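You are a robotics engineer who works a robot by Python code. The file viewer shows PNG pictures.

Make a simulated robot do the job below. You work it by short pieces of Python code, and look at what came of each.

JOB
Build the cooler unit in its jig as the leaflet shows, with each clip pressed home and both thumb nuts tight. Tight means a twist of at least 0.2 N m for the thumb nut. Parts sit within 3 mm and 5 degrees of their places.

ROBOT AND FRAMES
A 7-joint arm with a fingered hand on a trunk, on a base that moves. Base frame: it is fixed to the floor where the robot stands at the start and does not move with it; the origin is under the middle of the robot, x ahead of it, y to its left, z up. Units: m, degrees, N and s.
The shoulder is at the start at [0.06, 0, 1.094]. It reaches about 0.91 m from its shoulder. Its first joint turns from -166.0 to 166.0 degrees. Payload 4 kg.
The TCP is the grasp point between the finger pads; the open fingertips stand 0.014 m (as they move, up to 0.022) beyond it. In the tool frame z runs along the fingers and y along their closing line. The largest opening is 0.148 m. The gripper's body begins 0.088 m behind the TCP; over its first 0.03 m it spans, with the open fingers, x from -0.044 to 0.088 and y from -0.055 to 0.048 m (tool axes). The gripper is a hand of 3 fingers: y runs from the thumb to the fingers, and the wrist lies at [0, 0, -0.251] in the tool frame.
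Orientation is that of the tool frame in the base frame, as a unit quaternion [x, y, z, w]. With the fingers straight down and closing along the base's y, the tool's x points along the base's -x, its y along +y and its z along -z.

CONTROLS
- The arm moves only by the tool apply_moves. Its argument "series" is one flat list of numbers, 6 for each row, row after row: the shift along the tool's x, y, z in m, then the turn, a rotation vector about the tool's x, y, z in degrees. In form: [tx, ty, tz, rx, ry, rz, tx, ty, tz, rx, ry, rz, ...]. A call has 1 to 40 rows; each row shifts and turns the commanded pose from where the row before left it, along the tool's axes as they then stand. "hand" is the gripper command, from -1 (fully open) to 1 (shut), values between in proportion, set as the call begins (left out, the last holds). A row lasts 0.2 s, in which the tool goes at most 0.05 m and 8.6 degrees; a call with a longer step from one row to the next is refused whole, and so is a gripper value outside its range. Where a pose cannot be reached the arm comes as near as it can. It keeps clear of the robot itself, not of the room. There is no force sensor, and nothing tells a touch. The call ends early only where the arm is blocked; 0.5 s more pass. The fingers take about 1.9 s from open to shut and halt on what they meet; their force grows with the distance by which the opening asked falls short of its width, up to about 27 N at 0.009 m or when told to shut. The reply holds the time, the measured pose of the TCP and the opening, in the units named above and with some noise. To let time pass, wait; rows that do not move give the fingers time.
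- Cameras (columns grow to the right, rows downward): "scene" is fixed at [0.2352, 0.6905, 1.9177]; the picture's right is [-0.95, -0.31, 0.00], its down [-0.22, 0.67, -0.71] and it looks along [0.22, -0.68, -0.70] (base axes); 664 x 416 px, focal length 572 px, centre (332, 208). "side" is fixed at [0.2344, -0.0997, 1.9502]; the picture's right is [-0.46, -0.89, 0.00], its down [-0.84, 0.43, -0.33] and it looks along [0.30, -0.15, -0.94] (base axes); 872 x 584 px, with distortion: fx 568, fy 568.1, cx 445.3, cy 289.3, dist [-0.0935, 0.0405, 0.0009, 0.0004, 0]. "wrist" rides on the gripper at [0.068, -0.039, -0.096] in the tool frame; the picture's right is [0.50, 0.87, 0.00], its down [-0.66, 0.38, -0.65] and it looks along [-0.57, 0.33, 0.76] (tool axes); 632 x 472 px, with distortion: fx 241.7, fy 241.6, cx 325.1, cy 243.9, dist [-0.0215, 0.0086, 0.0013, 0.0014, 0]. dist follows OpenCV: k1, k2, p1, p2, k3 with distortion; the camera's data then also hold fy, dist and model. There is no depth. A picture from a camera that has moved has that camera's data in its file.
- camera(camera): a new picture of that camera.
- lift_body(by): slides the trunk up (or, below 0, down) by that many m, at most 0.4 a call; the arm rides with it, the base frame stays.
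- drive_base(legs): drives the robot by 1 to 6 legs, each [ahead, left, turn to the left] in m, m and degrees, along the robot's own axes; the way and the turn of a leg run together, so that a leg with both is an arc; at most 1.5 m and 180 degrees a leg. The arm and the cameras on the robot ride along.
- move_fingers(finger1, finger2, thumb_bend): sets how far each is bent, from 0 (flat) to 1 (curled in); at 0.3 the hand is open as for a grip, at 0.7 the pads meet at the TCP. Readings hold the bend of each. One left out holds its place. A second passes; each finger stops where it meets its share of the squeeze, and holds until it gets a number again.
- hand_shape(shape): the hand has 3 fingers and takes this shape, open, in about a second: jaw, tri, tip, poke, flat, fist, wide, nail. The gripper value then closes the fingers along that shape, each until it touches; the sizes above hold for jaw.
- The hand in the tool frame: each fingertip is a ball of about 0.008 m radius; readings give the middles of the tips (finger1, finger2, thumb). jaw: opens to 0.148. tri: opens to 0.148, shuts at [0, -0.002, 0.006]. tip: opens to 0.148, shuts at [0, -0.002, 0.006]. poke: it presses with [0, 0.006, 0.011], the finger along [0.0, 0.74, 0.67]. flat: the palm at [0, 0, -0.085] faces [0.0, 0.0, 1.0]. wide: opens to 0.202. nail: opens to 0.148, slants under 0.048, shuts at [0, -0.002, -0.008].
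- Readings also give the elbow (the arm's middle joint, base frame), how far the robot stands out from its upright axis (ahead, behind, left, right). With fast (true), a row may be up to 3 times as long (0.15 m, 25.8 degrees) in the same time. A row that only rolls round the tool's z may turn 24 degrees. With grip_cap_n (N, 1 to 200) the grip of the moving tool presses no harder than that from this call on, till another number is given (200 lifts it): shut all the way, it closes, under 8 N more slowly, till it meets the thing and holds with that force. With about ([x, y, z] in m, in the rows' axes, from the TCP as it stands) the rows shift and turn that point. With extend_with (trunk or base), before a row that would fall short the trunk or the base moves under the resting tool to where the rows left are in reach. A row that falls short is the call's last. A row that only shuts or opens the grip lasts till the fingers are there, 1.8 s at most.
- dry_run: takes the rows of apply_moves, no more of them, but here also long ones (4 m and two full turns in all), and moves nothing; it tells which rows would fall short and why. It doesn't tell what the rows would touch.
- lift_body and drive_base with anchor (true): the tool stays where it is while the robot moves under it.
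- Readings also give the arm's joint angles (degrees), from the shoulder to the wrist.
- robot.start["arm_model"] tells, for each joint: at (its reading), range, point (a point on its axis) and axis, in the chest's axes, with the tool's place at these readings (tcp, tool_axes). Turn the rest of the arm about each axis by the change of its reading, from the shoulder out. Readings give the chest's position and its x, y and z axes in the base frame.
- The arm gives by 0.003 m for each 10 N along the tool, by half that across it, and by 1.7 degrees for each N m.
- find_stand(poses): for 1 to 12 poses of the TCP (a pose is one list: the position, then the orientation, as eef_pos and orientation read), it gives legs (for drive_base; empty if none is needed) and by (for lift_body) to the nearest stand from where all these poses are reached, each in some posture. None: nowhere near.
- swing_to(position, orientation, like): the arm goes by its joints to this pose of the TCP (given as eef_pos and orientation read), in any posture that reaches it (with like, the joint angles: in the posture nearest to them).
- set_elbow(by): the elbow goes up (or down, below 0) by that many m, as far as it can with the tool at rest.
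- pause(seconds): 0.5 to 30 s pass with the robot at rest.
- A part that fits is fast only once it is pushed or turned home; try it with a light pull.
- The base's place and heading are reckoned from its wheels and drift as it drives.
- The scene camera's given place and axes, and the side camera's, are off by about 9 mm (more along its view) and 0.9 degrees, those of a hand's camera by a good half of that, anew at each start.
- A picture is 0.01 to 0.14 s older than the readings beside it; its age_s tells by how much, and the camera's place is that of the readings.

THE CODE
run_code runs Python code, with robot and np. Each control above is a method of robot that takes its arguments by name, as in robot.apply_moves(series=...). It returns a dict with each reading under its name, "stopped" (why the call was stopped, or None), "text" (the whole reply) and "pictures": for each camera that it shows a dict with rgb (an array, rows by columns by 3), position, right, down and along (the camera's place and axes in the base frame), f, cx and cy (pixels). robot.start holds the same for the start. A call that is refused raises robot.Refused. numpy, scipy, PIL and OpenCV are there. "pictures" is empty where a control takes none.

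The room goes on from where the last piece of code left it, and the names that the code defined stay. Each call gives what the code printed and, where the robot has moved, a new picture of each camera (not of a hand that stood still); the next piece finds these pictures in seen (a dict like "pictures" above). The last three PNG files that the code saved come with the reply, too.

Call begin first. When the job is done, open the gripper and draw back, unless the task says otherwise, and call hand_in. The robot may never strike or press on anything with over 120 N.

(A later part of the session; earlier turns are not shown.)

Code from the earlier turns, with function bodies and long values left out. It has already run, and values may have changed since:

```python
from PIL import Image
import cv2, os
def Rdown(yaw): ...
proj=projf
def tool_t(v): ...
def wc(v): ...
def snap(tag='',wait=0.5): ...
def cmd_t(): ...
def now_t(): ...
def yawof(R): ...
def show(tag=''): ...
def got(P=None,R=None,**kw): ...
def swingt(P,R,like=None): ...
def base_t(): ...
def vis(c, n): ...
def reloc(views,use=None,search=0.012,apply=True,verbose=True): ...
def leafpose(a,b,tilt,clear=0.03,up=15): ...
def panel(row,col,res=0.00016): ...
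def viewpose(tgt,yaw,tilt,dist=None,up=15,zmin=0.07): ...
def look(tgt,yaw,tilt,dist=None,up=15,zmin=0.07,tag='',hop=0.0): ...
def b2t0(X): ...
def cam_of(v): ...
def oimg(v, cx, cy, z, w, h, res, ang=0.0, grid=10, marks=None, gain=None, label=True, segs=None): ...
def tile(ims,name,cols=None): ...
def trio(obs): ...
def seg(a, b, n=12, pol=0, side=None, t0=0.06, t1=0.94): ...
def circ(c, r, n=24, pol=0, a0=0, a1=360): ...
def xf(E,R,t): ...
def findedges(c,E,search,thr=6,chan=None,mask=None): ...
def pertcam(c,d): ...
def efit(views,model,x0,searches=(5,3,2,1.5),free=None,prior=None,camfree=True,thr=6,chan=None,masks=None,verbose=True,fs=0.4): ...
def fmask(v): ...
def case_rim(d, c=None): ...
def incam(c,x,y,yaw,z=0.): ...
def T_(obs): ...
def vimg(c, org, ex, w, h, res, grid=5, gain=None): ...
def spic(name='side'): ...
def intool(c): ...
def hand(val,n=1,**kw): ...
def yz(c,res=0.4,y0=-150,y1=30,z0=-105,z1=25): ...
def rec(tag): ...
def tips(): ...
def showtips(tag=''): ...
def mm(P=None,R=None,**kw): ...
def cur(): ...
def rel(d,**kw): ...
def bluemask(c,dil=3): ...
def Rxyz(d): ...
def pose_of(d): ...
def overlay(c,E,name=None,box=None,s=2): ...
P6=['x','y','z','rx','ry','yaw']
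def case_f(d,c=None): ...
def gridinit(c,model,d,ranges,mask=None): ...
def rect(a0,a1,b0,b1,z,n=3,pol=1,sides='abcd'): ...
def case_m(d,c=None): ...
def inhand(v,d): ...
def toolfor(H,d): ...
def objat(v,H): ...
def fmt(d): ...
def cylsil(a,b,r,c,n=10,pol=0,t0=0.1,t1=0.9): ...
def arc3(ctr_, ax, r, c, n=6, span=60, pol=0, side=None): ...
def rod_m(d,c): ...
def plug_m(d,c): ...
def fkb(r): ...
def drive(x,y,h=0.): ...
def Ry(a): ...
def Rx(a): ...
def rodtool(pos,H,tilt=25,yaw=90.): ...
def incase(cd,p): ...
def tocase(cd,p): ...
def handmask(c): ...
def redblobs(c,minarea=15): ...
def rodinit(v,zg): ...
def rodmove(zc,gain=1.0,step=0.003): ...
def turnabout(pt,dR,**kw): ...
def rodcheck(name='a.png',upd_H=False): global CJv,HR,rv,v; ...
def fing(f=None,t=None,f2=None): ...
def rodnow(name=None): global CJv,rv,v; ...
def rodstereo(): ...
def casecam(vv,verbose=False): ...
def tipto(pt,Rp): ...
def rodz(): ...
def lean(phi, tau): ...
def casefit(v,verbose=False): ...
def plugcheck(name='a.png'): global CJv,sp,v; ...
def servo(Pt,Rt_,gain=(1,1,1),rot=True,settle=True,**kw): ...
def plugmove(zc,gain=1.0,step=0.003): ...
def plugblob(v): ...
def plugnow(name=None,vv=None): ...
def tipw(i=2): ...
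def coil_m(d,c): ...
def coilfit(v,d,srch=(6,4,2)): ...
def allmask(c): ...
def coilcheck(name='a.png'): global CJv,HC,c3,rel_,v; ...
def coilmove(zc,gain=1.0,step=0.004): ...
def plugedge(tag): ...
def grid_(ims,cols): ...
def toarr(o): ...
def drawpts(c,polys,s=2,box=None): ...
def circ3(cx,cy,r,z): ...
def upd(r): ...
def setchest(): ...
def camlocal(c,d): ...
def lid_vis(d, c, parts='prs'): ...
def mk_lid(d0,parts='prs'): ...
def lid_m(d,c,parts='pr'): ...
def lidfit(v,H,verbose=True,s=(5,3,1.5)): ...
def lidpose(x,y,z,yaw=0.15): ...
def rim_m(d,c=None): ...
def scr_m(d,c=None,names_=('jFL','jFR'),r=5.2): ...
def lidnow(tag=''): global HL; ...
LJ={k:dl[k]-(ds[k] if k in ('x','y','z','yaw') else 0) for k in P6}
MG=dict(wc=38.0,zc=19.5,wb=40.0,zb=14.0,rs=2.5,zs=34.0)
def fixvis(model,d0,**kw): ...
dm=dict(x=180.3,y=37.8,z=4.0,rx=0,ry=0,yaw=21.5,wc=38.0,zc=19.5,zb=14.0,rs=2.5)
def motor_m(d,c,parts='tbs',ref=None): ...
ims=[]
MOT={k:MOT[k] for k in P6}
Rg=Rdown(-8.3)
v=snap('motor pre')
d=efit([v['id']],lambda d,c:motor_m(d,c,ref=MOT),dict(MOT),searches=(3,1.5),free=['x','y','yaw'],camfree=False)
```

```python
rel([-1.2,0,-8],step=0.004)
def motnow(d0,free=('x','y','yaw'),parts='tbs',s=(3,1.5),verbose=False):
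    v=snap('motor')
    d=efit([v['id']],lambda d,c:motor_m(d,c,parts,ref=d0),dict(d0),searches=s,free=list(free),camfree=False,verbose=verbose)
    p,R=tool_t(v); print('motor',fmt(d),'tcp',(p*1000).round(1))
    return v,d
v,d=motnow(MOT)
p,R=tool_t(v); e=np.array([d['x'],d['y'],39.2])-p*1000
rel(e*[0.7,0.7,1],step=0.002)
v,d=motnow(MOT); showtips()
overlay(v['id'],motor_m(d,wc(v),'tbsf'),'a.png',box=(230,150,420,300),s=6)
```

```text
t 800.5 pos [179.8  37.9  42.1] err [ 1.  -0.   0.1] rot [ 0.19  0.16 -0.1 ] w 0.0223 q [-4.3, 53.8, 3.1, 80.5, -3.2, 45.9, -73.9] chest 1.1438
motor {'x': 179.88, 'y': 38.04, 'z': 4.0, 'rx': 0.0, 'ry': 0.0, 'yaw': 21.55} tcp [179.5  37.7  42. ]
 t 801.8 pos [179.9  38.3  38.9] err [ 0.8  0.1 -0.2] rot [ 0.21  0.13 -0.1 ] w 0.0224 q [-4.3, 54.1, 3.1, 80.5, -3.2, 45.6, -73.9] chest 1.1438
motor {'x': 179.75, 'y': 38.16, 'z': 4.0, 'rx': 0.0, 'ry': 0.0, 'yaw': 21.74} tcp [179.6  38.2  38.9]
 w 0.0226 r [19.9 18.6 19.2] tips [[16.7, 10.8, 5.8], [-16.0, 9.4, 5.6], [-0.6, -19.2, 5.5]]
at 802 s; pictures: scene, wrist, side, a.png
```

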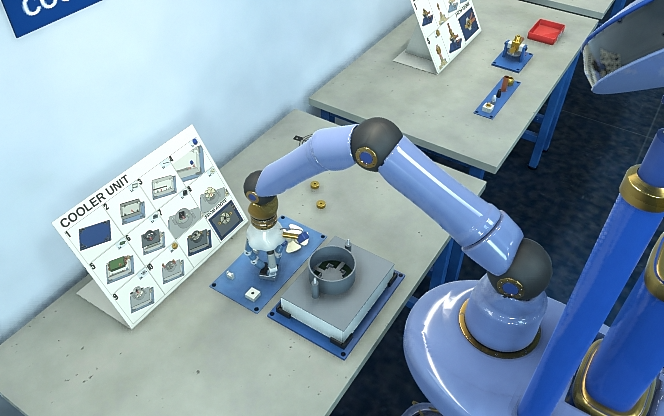

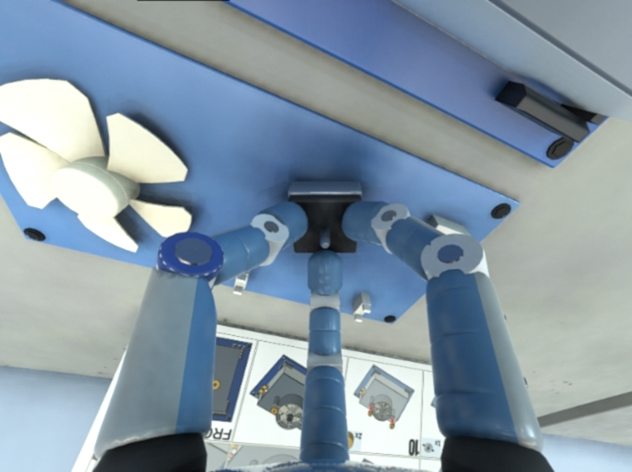

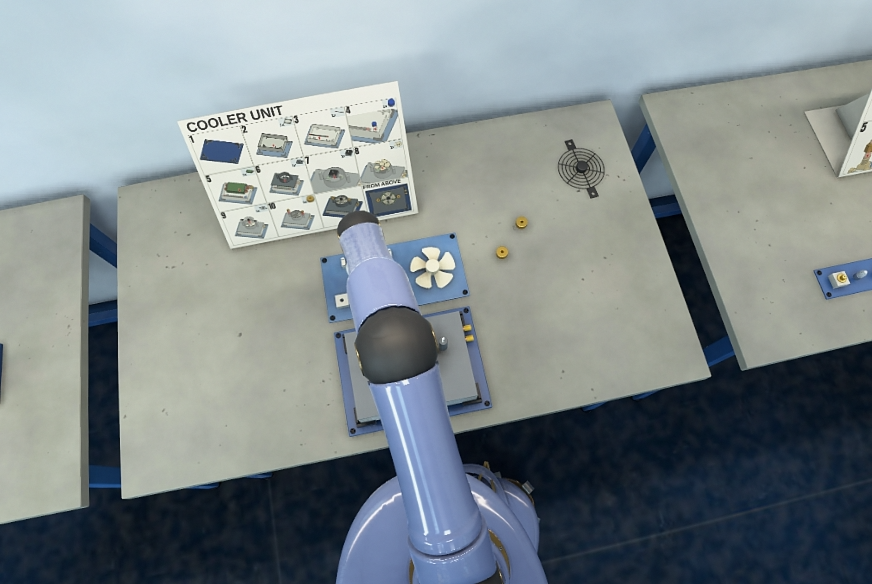

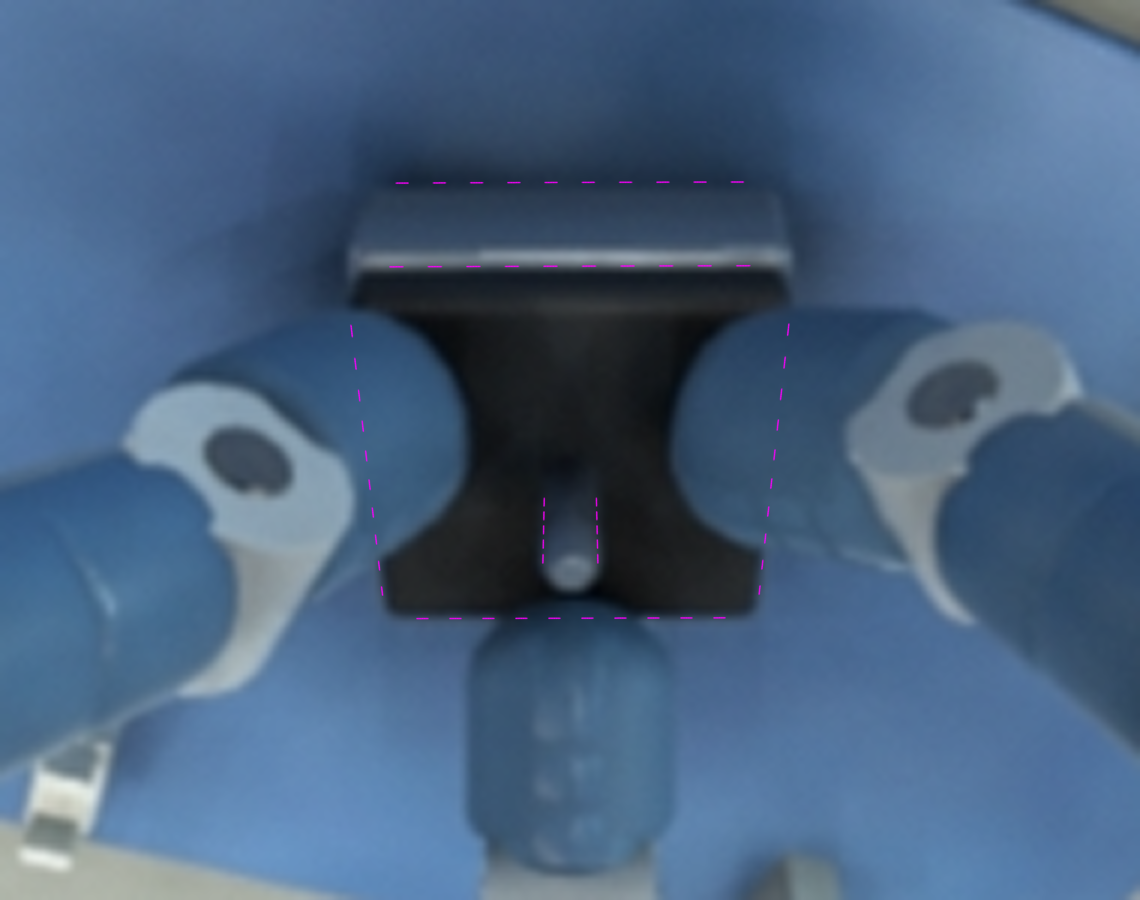

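```python
rel([0,0,-0.5])
hand(1.0,n=2,grip_cap_n=6); showtips()
upd(robot.pause(seconds=1.0)); showtips(); show()
v,d=motnow(MOT,parts='tb')
overlay(v['id'],motor_m(d,wc(v),'tbsf'),'a.png',box=(230,150,420,300),s=6)
```

```text
t 802.9 pos [180.5  38.3  39.3] err [1.4 0.1 0.6] rot [ 0.21  0.06 -0.11] w 0.023 q [-4.3, 54.1, 3.1, 80.4, -3.2, 45.6, -73.9] chest 1.1438
 w 0.0003 r [8.3 8.5 7.9] tips [[7.3, 4.0, 6.7], [-7.7, 3.5, 6.5], [0.2, -7.9, 6.0]]
 w 0.0008 r [8.3 8.5 7.9] tips [[7.3, 4.0, 6.7], [-7.7, 3.5, 6.5], [0.2, -7.9, 6.0]]
 t 805.3 pos [179.9  38.2  38.9] err [0.8 0.1 0.2] rot [ 0.21  0.13 -0.1 ] w 0.0008 q [-4.3, 54.1, 3.1, 80.5, -3.2, 45.6, -73.9] chest 1.1438
motor {'x': 179.45, 'y': 38.57, 'z': 4.0, 'rx': 0.0, 'ry': 0.0, 'yaw': 21.9} tcp [179.7  38.1  38.9]
at 806 s; pictures: scene, wrist, side, a.png
```

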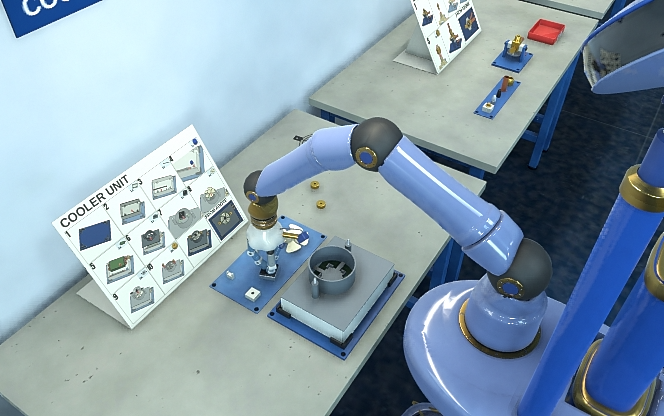

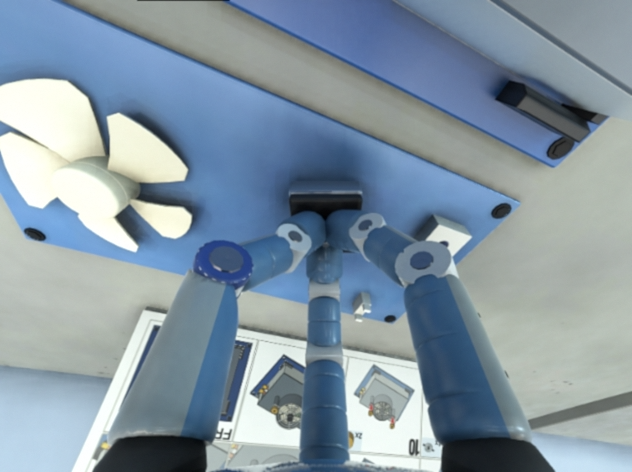

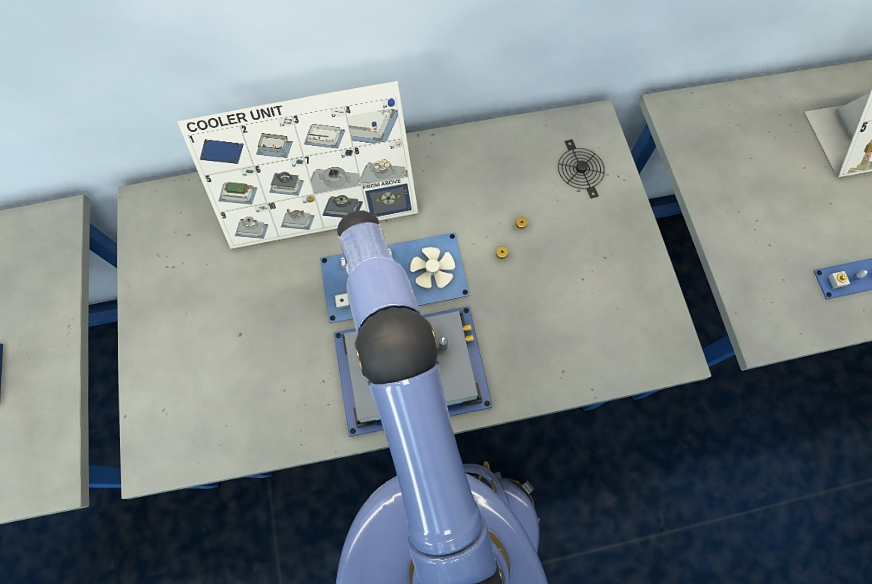

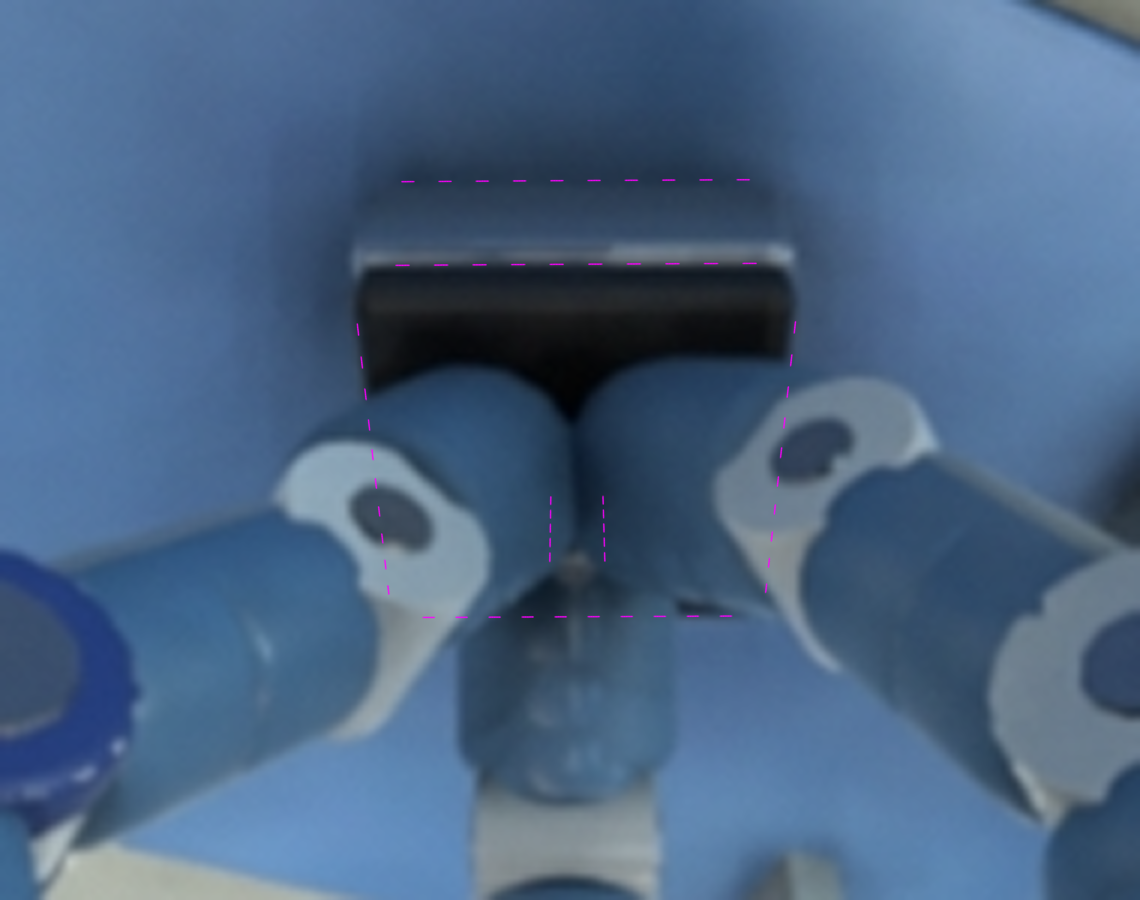

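```python
hand(1.0,grip_cap_n=20); showtips()
v0,d=motnow(MOT,parts='tb'); HM=inhand(v0,d)
rel([0,0,6],step=0.002); showtips()
v=snap('motor lifted')
ims=[cv2.resize(v_['rgb'][160:270,260:390],None,fx=5,fy=5,interpolation=cv2.INTER_CUBIC) for v_ in (v0,v)]
Image.fromarray((((np.hstack(ims)/255.)**0.7)*255).astype(np.uint8)).save('a.png')
```

```text
w 0.0011 r [8.4 7.4 6.3] tips [[8.1, 2.4, 5.7], [-7.1, 2.2, 4.0], [0.2, -6.3, 5.3]]
motor {'x': 179.78, 'y': 39.45, 'z': 4.0, 'rx': 0.0, 'ry': 0.0, 'yaw': 21.39} tcp [179.6  38.2  38.7]
 t 807.8 pos [180.2  38.7  45.1] err [1.1 0.5 0.4] rot [ 0.24  0.07 -0.06] w 0.0014 q [-4.3, 53.4, 3.2, 80.6, -3.2, 46.1, -73.9] chest 1.1438
 w 0.0014 r [8.4 7.4 6.3] tips [[8.1, 2.4, 5.7], [-7.1, 2.2, 4.0], [0.2, -6.3, 5.3]]
at 808 s; pictures: scene, wrist, side, a.png
```

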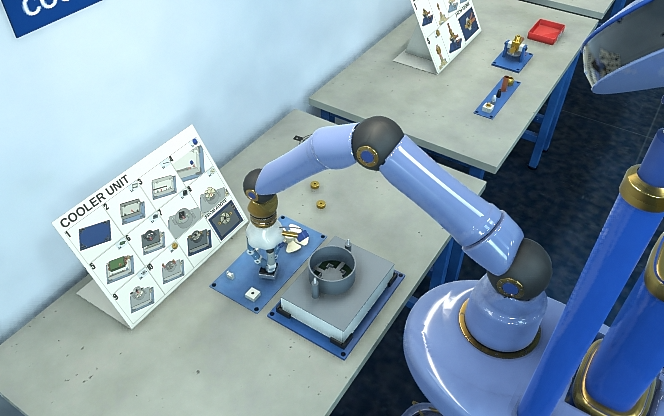

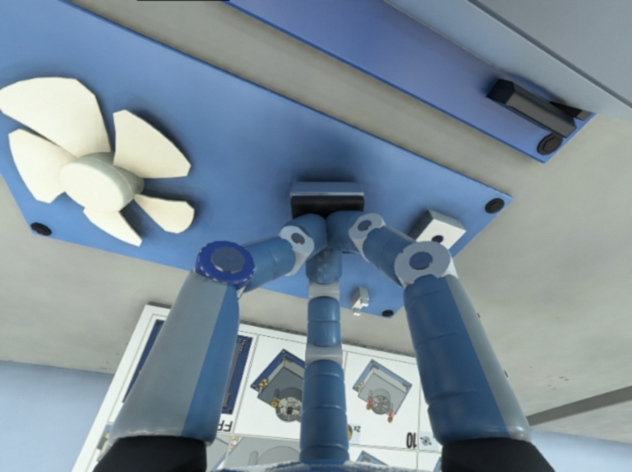

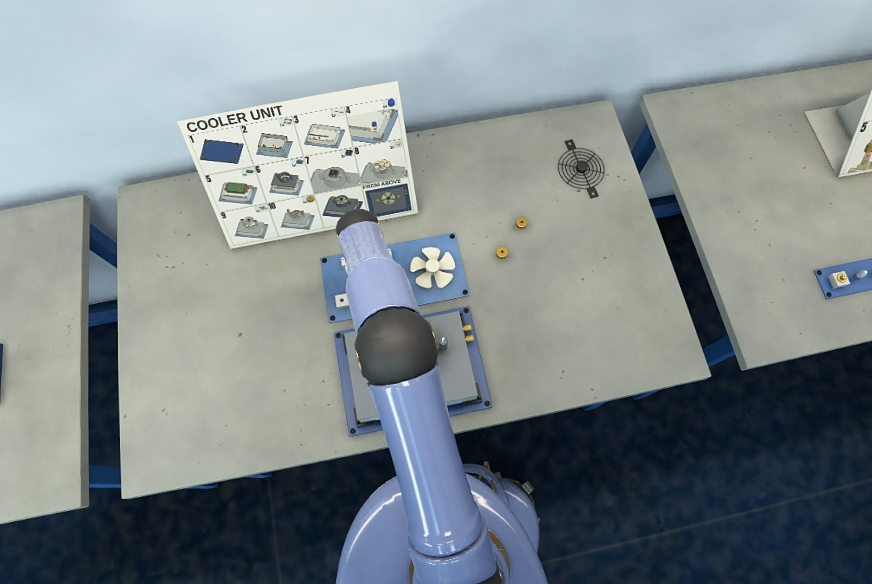

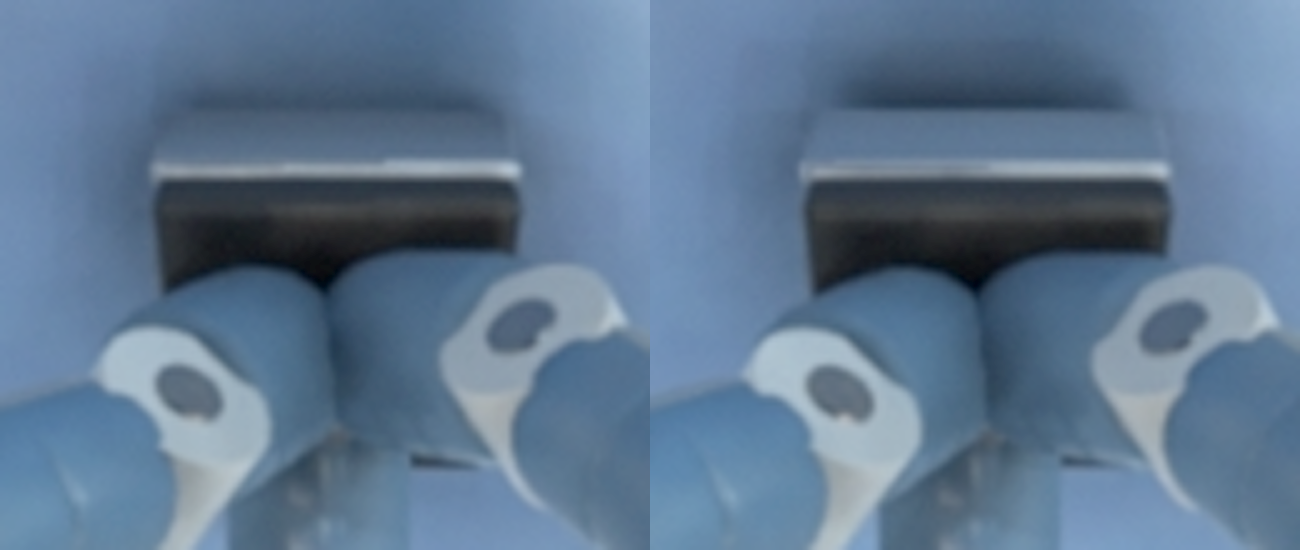

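```python
def cmpcrop(vs,box=(260,160,390,270),s=5,name='a.png',g=0.7,cols=None):
    ims=[cv2.resize(v_['rgb'][box[1]:box[3],box[0]:box[2]],None,fx=s,fy=s,interpolation=cv2.INTER_CUBIC) for v_ in vs]
    im=np.hstack(ims) if cols is None else grid_(ims,cols)
    Image.fromarray((((im/255.)**g)*255).astype(np.uint8)).save(name)
v1=snap('motor hold',wait=2.0)
dif=np.abs(v1['rgb'][175:215,290:365].astype(float)-v['rgb'][175:215,290:365]).mean(); print('diff',dif)
if dif<5:
    rel([0,0,25],step=0.008)
    mm([180,38,170],Rdown(-20),step=0.02)
    v2=snap('motor high'); showtips()
    cmpcrop([v,v2])
```

```text
diff 3.1854444444444443
 t 811.5 pos [179.3  37.9  70.4] err [ 0.1 -0.3  0.7] rot [ 0.16  0.12 -0.04] w 0.0007 q [-4.1, 50.6, 3.4, 81.0, -3.3, 48.6, -73.9] chest 1.1438
 t 813.1 pos [181.1  38.5 171.1] err [1.1 0.5 1.1] rot [-0.15 -0.02 -0.35] w 0.0002 q [-5.7, 41.7, 1.2, 77.9, -1.1, 60.4, -63.2] chest 1.1438
 w 0.0002 r [8.5 8.3 4.1] tips [[7.4, 4.2, 4.9], [-7.6, 3.4, 5.5], [-0.4, -4.1, 5.5]]
at 814 s; pictures: scene, wrist, side, a.png
```

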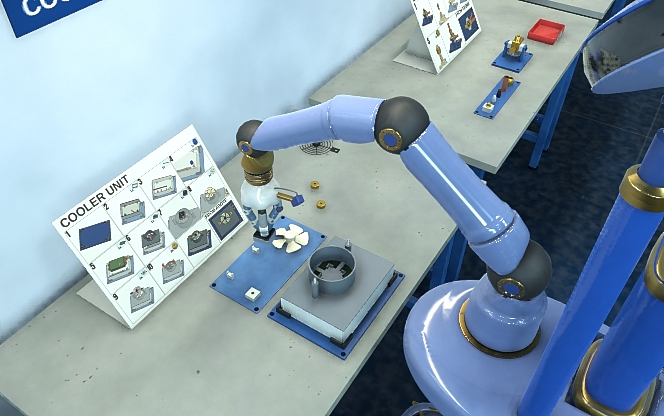

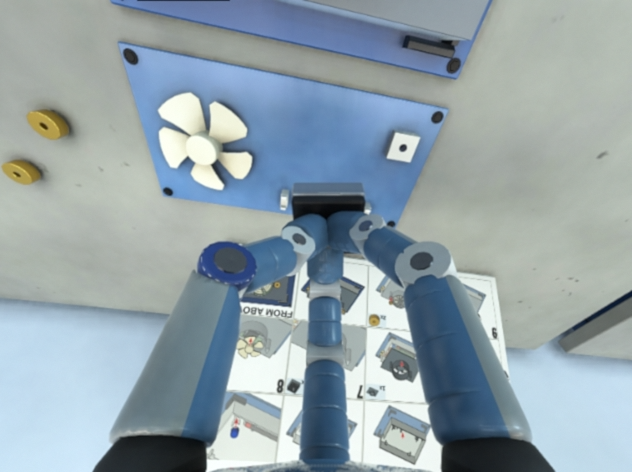

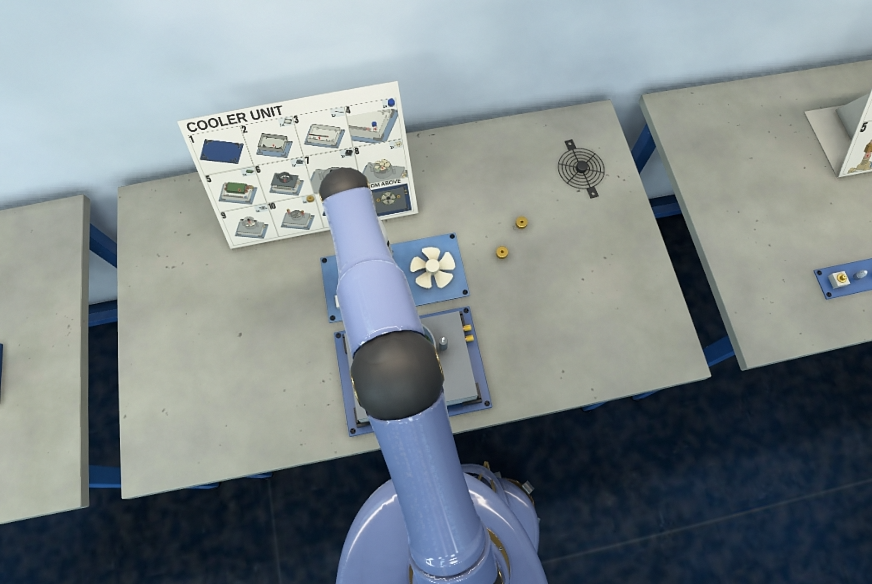

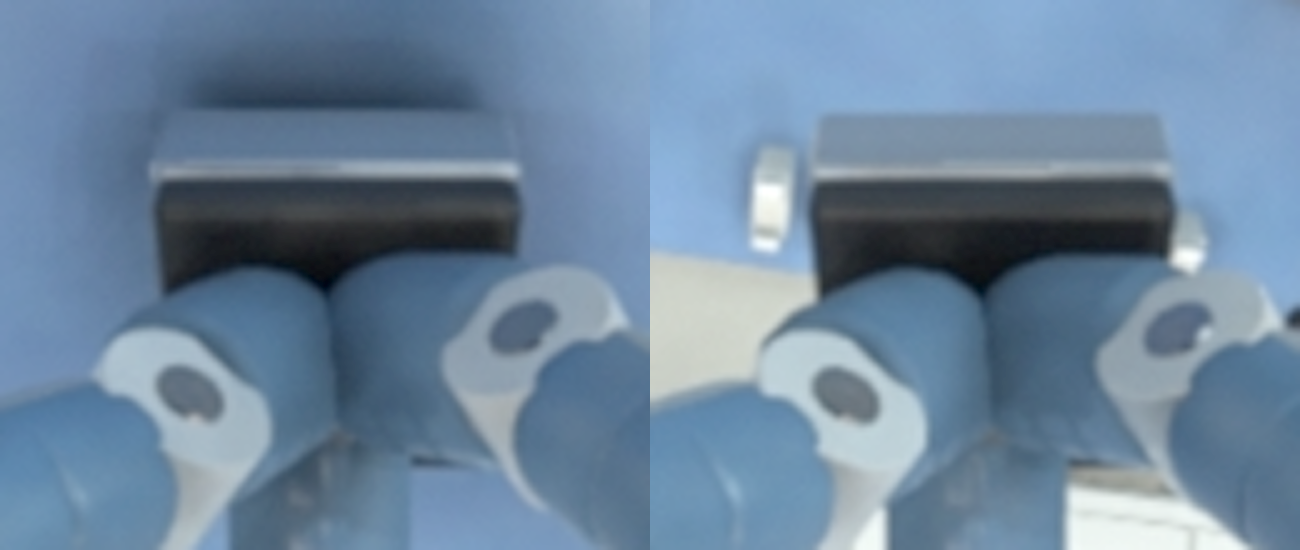

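```python
SEAT=np.array([19.3,0.36])
mm([SEAT[0],SEAT[1]-1.5,170],Rdown(-30),step=0.025)
mm([SEAT[0],SEAT[1]-1.5,125],Rdown(-30),step=0.015)
def mot_in(d,c=None):
    # camera looks along the motor's +x
    E=[seg([-19.12,-15,14.55],[-19.12,15,14.55],n=12,side=[-1,0,0],pol=1,t0=0,t1=1),
       seg([-19.7,-15,0.4],[-19.7,15,0.4],n=10,side=[-1,0,0],pol=0,t0=0,t1=1)]
    for s in (1,-1):
        E.append(seg([-17,s*19.12,19],[-9,s*19.12,19],n=6,side=[0,s,0],pol=1,t0=0,t1=1))
    return xf(np.vstack(E),*pose_of(d))
def motlid(tag=''):
    global HM
    v=snap(tag); d0=objat(v,HM)
    d=efit([v['id']],mot_in,dict(d0),searches=(4,2,1.5),free=['x','y','yaw'],camfree=False,verbose=False); HM=inhand(v,d)
    dl=efit([v['id']],mk_lid(LJ,'pr'),dict(LJ),searches=(3,2,1.5),camfree=False,verbose=False,prior=dict(rx=0.15,ry=0.15))
    Ro,to=pose_of(dl); pl=Ro.T@(np.array([d['x'],d['y'],d['z']])-to)-[20.05,0,0]
    dy=d['yaw']-dl['yaw']
    print('motor in seat',pl.round(2),'yaw',round(dy,2),'lid',fmt(dl),'inhand',HM[1].round(2))
    return v,d,dl,pl,dy
v,d,dl,pl,dy=motlid(); showtips()
overlay(v['id'],np.vstack([mot_in(d),lid_m(dl,wc(v))]),'a.png',box=(190,80,460,290),s=5)
```

```text
t 815.5 pos [ 20.6  -1.5 172.1] err [ 1.3 -0.4  2.1] rot [-0.13 -0.18 -0.13] w 0.0002 q [-5.2, 17.7, -2.5, 118.7, 0.9, 43.4, -58.4] chest 1.1428
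 t 816.6 pos [ 19.1  -0.8 126.9] err [-0.2  0.3  1.9] rot [-0.19  0.01 -0.12] w 0.0002 q [-4.9, 23.2, -2.1, 120.7, 1.1, 36.1, -58.5] chest 1.1428
motor in seat [ 0.05  0.3  27.49] yaw -0.04 lid {'x': -1.11, 'y': 0.26, 'z': 63.51, 'rx': -0.01, 'ry': 0.15, 'yaw': -0.14} inhand [-0.05  1.76 34.68]
 w 0.0002 r [8.5 8.3 4.1] tips [[7.4, 4.2, 4.9], [-7.6, 3.4, 5.5], [-0.4, -4.1, 5.5]]
at 817 s; pictures: scene, wrist, side, a.png
```

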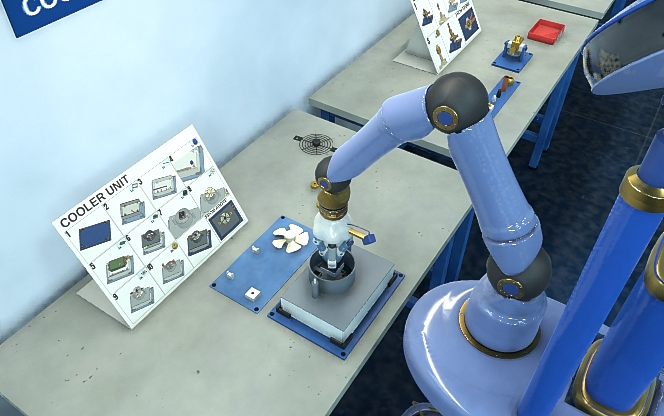

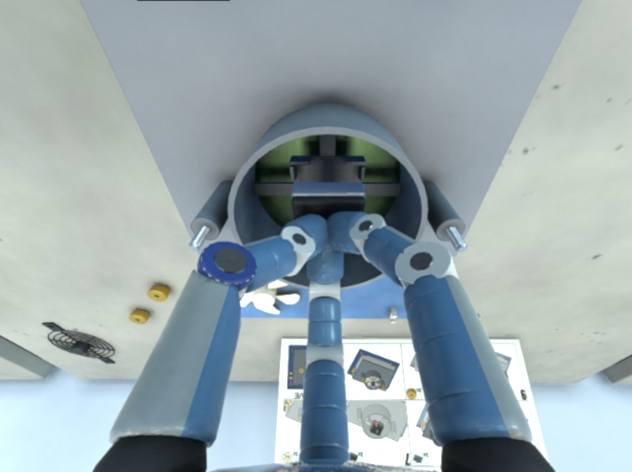

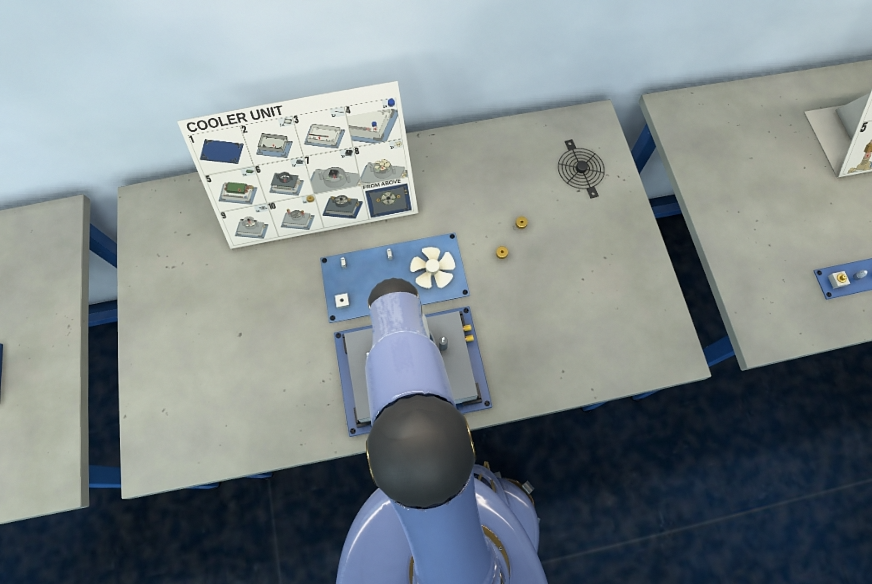

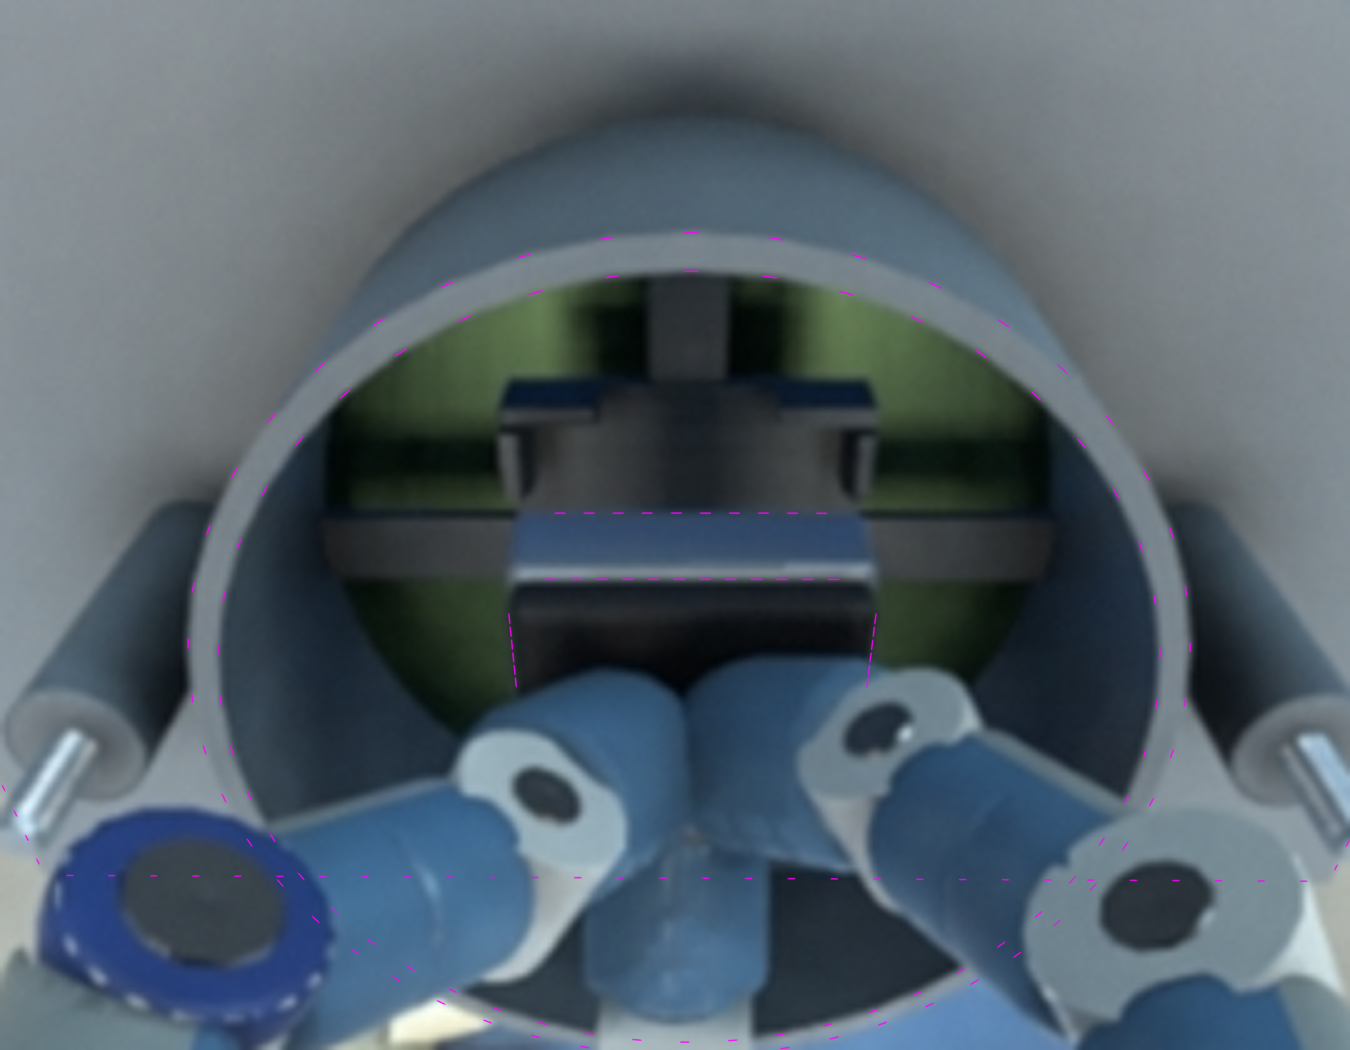

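```python
rel([0,-0.2,-16],step=0.005)
v,d,dl,pl,dy=motlid()
rel([-0.7*pl[0],-0.7*pl[1],-(pl[2]-5.5)],step=0.002)
v2,d,dl,pl,dy=motlid(); showtips()
cmpcrop([v,v2],box=(260,140,400,260),s=5)
```

```text
t 818.1 pos [ 18.6  -1.1 110. ] err [-0.7  0.3  1. ] rot [-0.17  0.1  -0.12] w 0.0004 q [-4.7, 25.4, -1.9, 121.2, 1.2, 33.5, -58.6] chest 1.1428
motor in seat [-0.35  0.15 11.83] yaw 0.91 lid {'x': -0.15, 'y': 0.7, 'z': 63.67, 'rx': -0.0, 'ry': 0.14, 'yaw': -0.06} inhand [ 0.09  1.86 34.68]
 t 819.9 pos [ 19.9  -0.7 104.1] err [0.3 0.8 1.5] rot [-0.17  0.09 -0.06] w 0.0003 q [-4.7, 26.3, -1.8, 121.1, 1.2, 32.7, -58.6] chest 1.1428
motor in seat [ 1.07 -0.24  5.33] yaw 0.25 lid {'x': -0.43, 'y': 0.9, 'z': 63.85, 'rx': 0.01, 'ry': 0.12, 'yaw': -0.07} inhand [ 0.05  1.58 34.68]
 w 0.0003 r [8.5 8.3 4.1] tips [[7.4, 4.2, 4.9], [-7.6, 3.4, 5.5], [-0.4, -4.1, 5.5]]
at 820 s; pictures: scene, wrist, side, a.png
```

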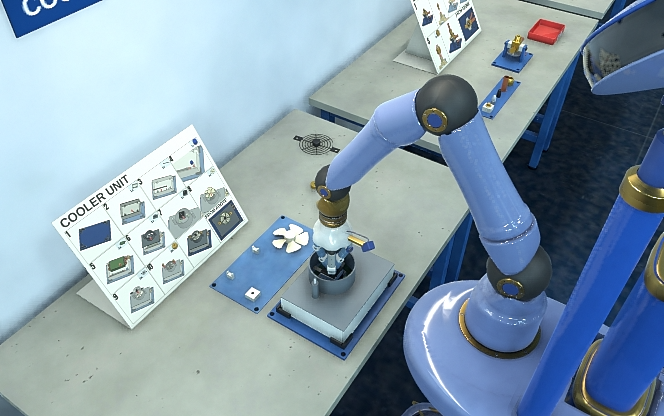

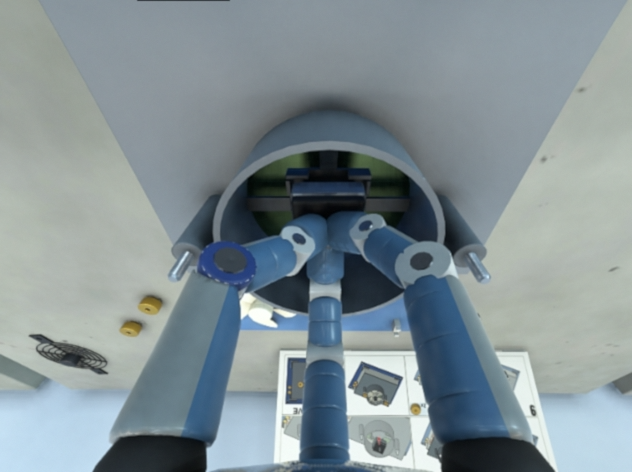

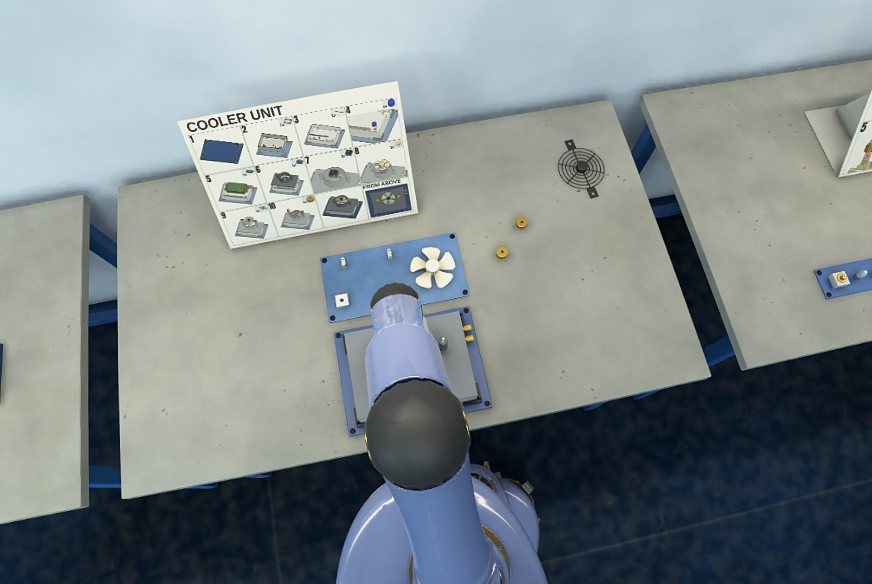

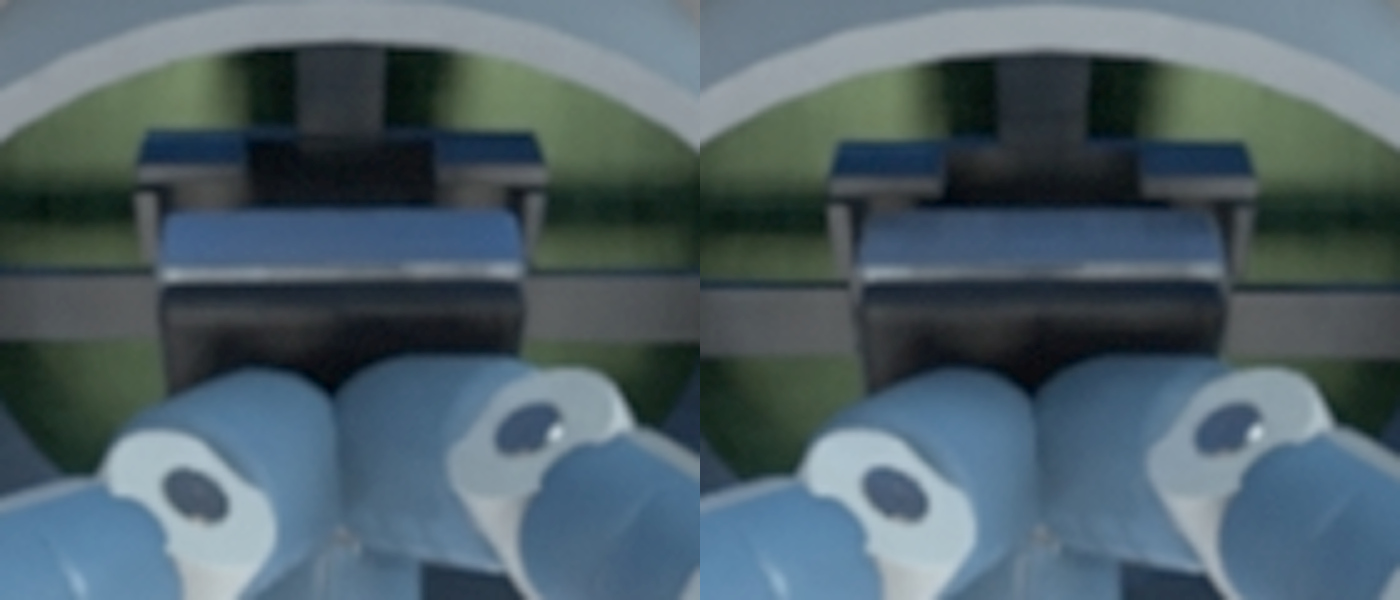

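```python
rel([-0.9,0.1,-2],step=0.001)
v,d,dl,pl,dy=motlid()
rel([-0.5*pl[0],-0.5*pl[1],-3.5],step=0.001)
v2,d,dl,pl,dy=motlid(); showtips()
rel([0,0,-2.5],step=0.001)
v3,d,dl,pl,dy=motlid(); showtips()
cmpcrop([v,v2,v3],box=(270,140,390,260),s=4)
```

```text
t 821.3 pos [ 19.3  -0.4 101.6] err [0.7 0.9 0.9] rot [-0.18  0.02 -0.13] w 0.0004 q [-4.7, 26.6, -1.8, 121.3, 1.2, 32.1, -58.5] chest 1.1428
motor in seat [0.12 0.27 2.79] yaw -0.29 lid {'x': -0.33, 'y': 0.68, 'z': 63.7, 'rx': 0.02, 'ry': 0.14, 'yaw': -0.09} inhand [-0.09  1.7  34.68]
 t 822.9 pos [19.  -0.7 98.5] err [0.4 0.8 1.3] rot [-0.2   0.09 -0.13] w 0.0007 q [-4.7, 27.1, -1.8, 121.3, 1.2, 31.7, -58.5] chest 1.1429
motor in seat [-0.01  0.21 -0.07] yaw -0.17 lid {'x': -0.75, 'y': 0.28, 'z': 63.8, 'rx': 0.0, 'ry': 0.11, 'yaw': -0.13} inhand [-0.05  1.58 34.68]
 w 0.0 r [8.5 8.3 6. ] tips [[7.4, 4.2, 4.9], [-7.6, 3.4, 5.5], [-0.1, -6.0, 4.6]]
 t 824.1 pos [19.  -1.  98.4] err [0.4 0.5 3.7] rot [-0.2  -0.04 -0.07] w 0.0 q [-4.7, 27.1, -1.8, 121.4, 1.1, 31.5, -58.5] chest 1.143
motor in seat [ 0.27 -0.35 -0.16] yaw -0.46 lid {'x': -0.72, 'y': 0.46, 'z': 63.57, 'rx': -0.01, 'ry': 0.13, 'yaw': -0.08} inhand [-0.18  1.66 34.68]
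 w 0.0 r [8.5 8.3 5.8] tips [[7.4, 4.2, 4.9], [-7.6, 3.4, 5.5], [-0.7, -5.8, 5.1]]
at 825 s; pictures: scene, wrist, side, a.png
```

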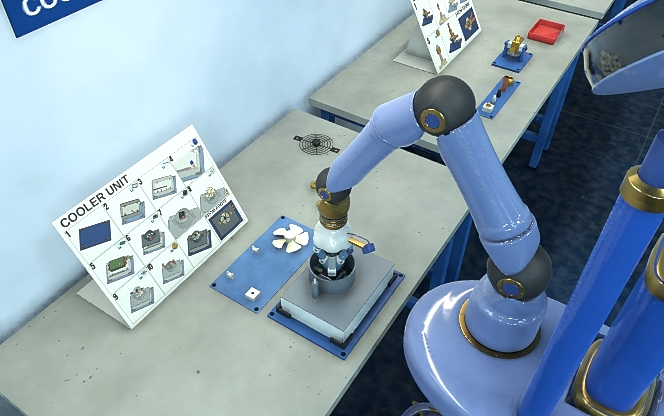

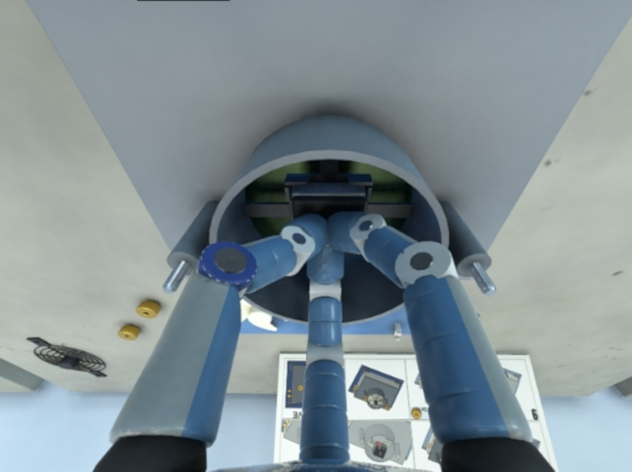

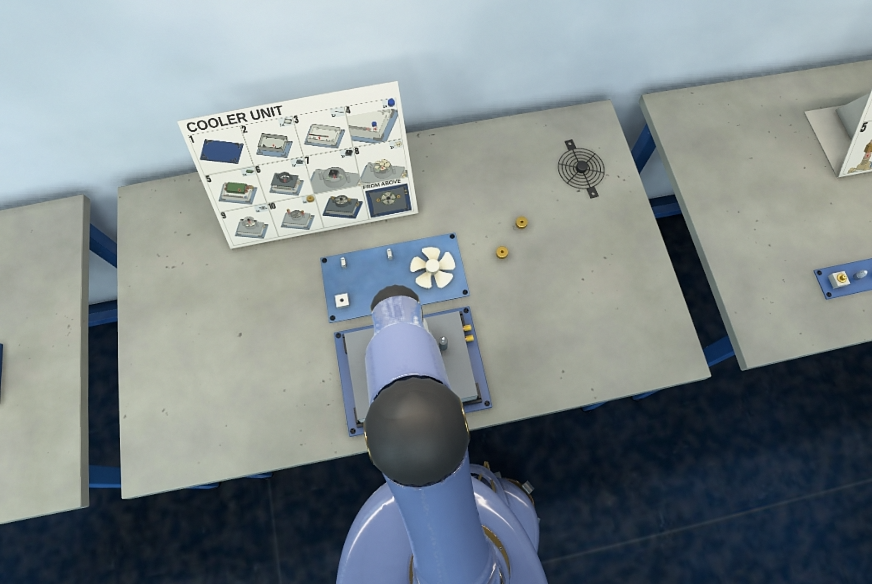

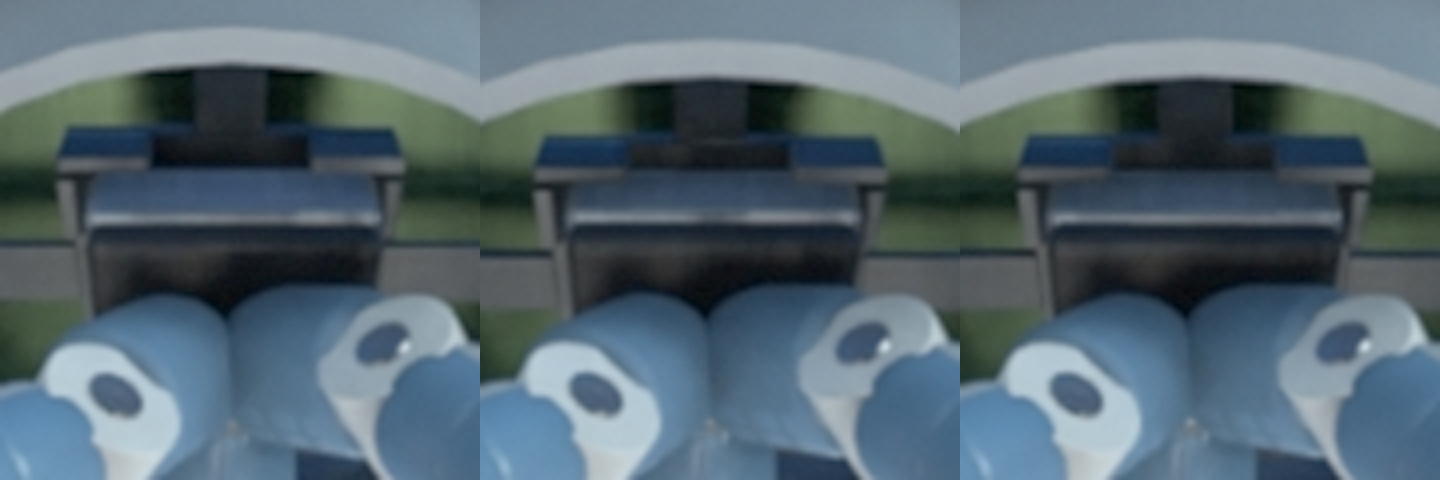

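```python
rel([0,0,-2.5],step=0.001); v,d,dl,pl,dy=motlid()
rel([0,0,-2.5],step=0.001); v1,d,dl,pl,dy=motlid(); showtips()
rel([0,0,7.5],step=0.002); v2,d,dl,pl,dy=motlid(); showtips()
rel([0,0,3],step=0.001); v3,d,dl,pl,dy=motlid(); showtips()
cmpcrop([v1,v2,v3],box=(270,140,390,260),s=4)
```

```text
t 825.3 pos [19.8 -1.  98.4] err [1.2 0.5 6.3] rot [-0.2  -0.12 -0.07] w 0.0001 q [-4.7, 27.1, -1.8, 121.3, 1.1, 31.5, -58.5] chest 1.1407
motor in seat [ 0.4  -0.28 -0.26] yaw -0.17 lid {'x': -0.12, 'y': 0.55, 'z': 63.7, 'rx': 0.02, 'ry': 0.11, 'yaw': -0.08} inhand [-0.19  1.87 34.68]
 t 826.7 pos [20.2 -1.4 98. ] err [1.6 0.  8.4] rot [-0.24 -0.24 -0.14] w 0.0006 q [-4.6, 27.2, -1.8, 121.3, 1.1, 31.3, -58.5] chest 1.1408
motor in seat [ 0.68 -0.23 -0.67] yaw -0.15 lid {'x': -0.17, 'y': 0.36, 'z': 63.42, 'rx': -0.03, 'ry': 0.15, 'yaw': -0.14} inhand [-0.19  1.68 34.68]
 w 0.0012 r [7.4 8.3 5.8] tips [[7.0, 2.5, 5.3], [-7.6, 3.4, 5.5], [-0.7, -5.8, 5.1]]
 t 828.5 pos [19.6 -3.2 98.1] err [ 1.  -1.8  0.9] rot [-0.18  0.03 -0.19] w 0.0005 q [-4.4, 27.1, -1.8, 121.3, 1.1, 31.6, -58.7] chest 1.1419
motor in seat [ 0.46 -2.72 -0.46] yaw -0.37 lid {'x': -0.9, 'y': 1.58, 'z': 63.74, 'rx': 0.01, 'ry': 0.11, 'yaw': -0.05} inhand [ 0.79  2.06 34.68]
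 w 0.0005 r [8.3 4.6 3.5] tips [[7.3, -3.9, 3.4], [-4.3, 1.7, 4.2], [0.0, -3.5, 4.3]]
 t 829.8 pos [19.5 -2.5 99.7] err [ 0.9 -1.  -0.5] rot [-0.24  0.03 -0.07] w 0.0005 q [-4.5, 26.8, -1.8, 121.3, 1.0, 31.9, -58.6] chest 1.142
motor in seat [-0.18 -0.1   1.99] yaw 0.27 lid {'x': -0.5, 'y': 0.09, 'z': 62.98, 'rx': 0.0, 'ry': -0.1, 'yaw': 0.05} inhand [ 1.34  2.3  34.68]
 w 0.0004 r [8.3 4.6 3.5] tips [[7.3, -3.9, 3.4], [-4.3, 1.7, 4.2], [0.0, -3.5, 4.3]]
at 830 s; pictures: scene, wrist, side, a.png
```

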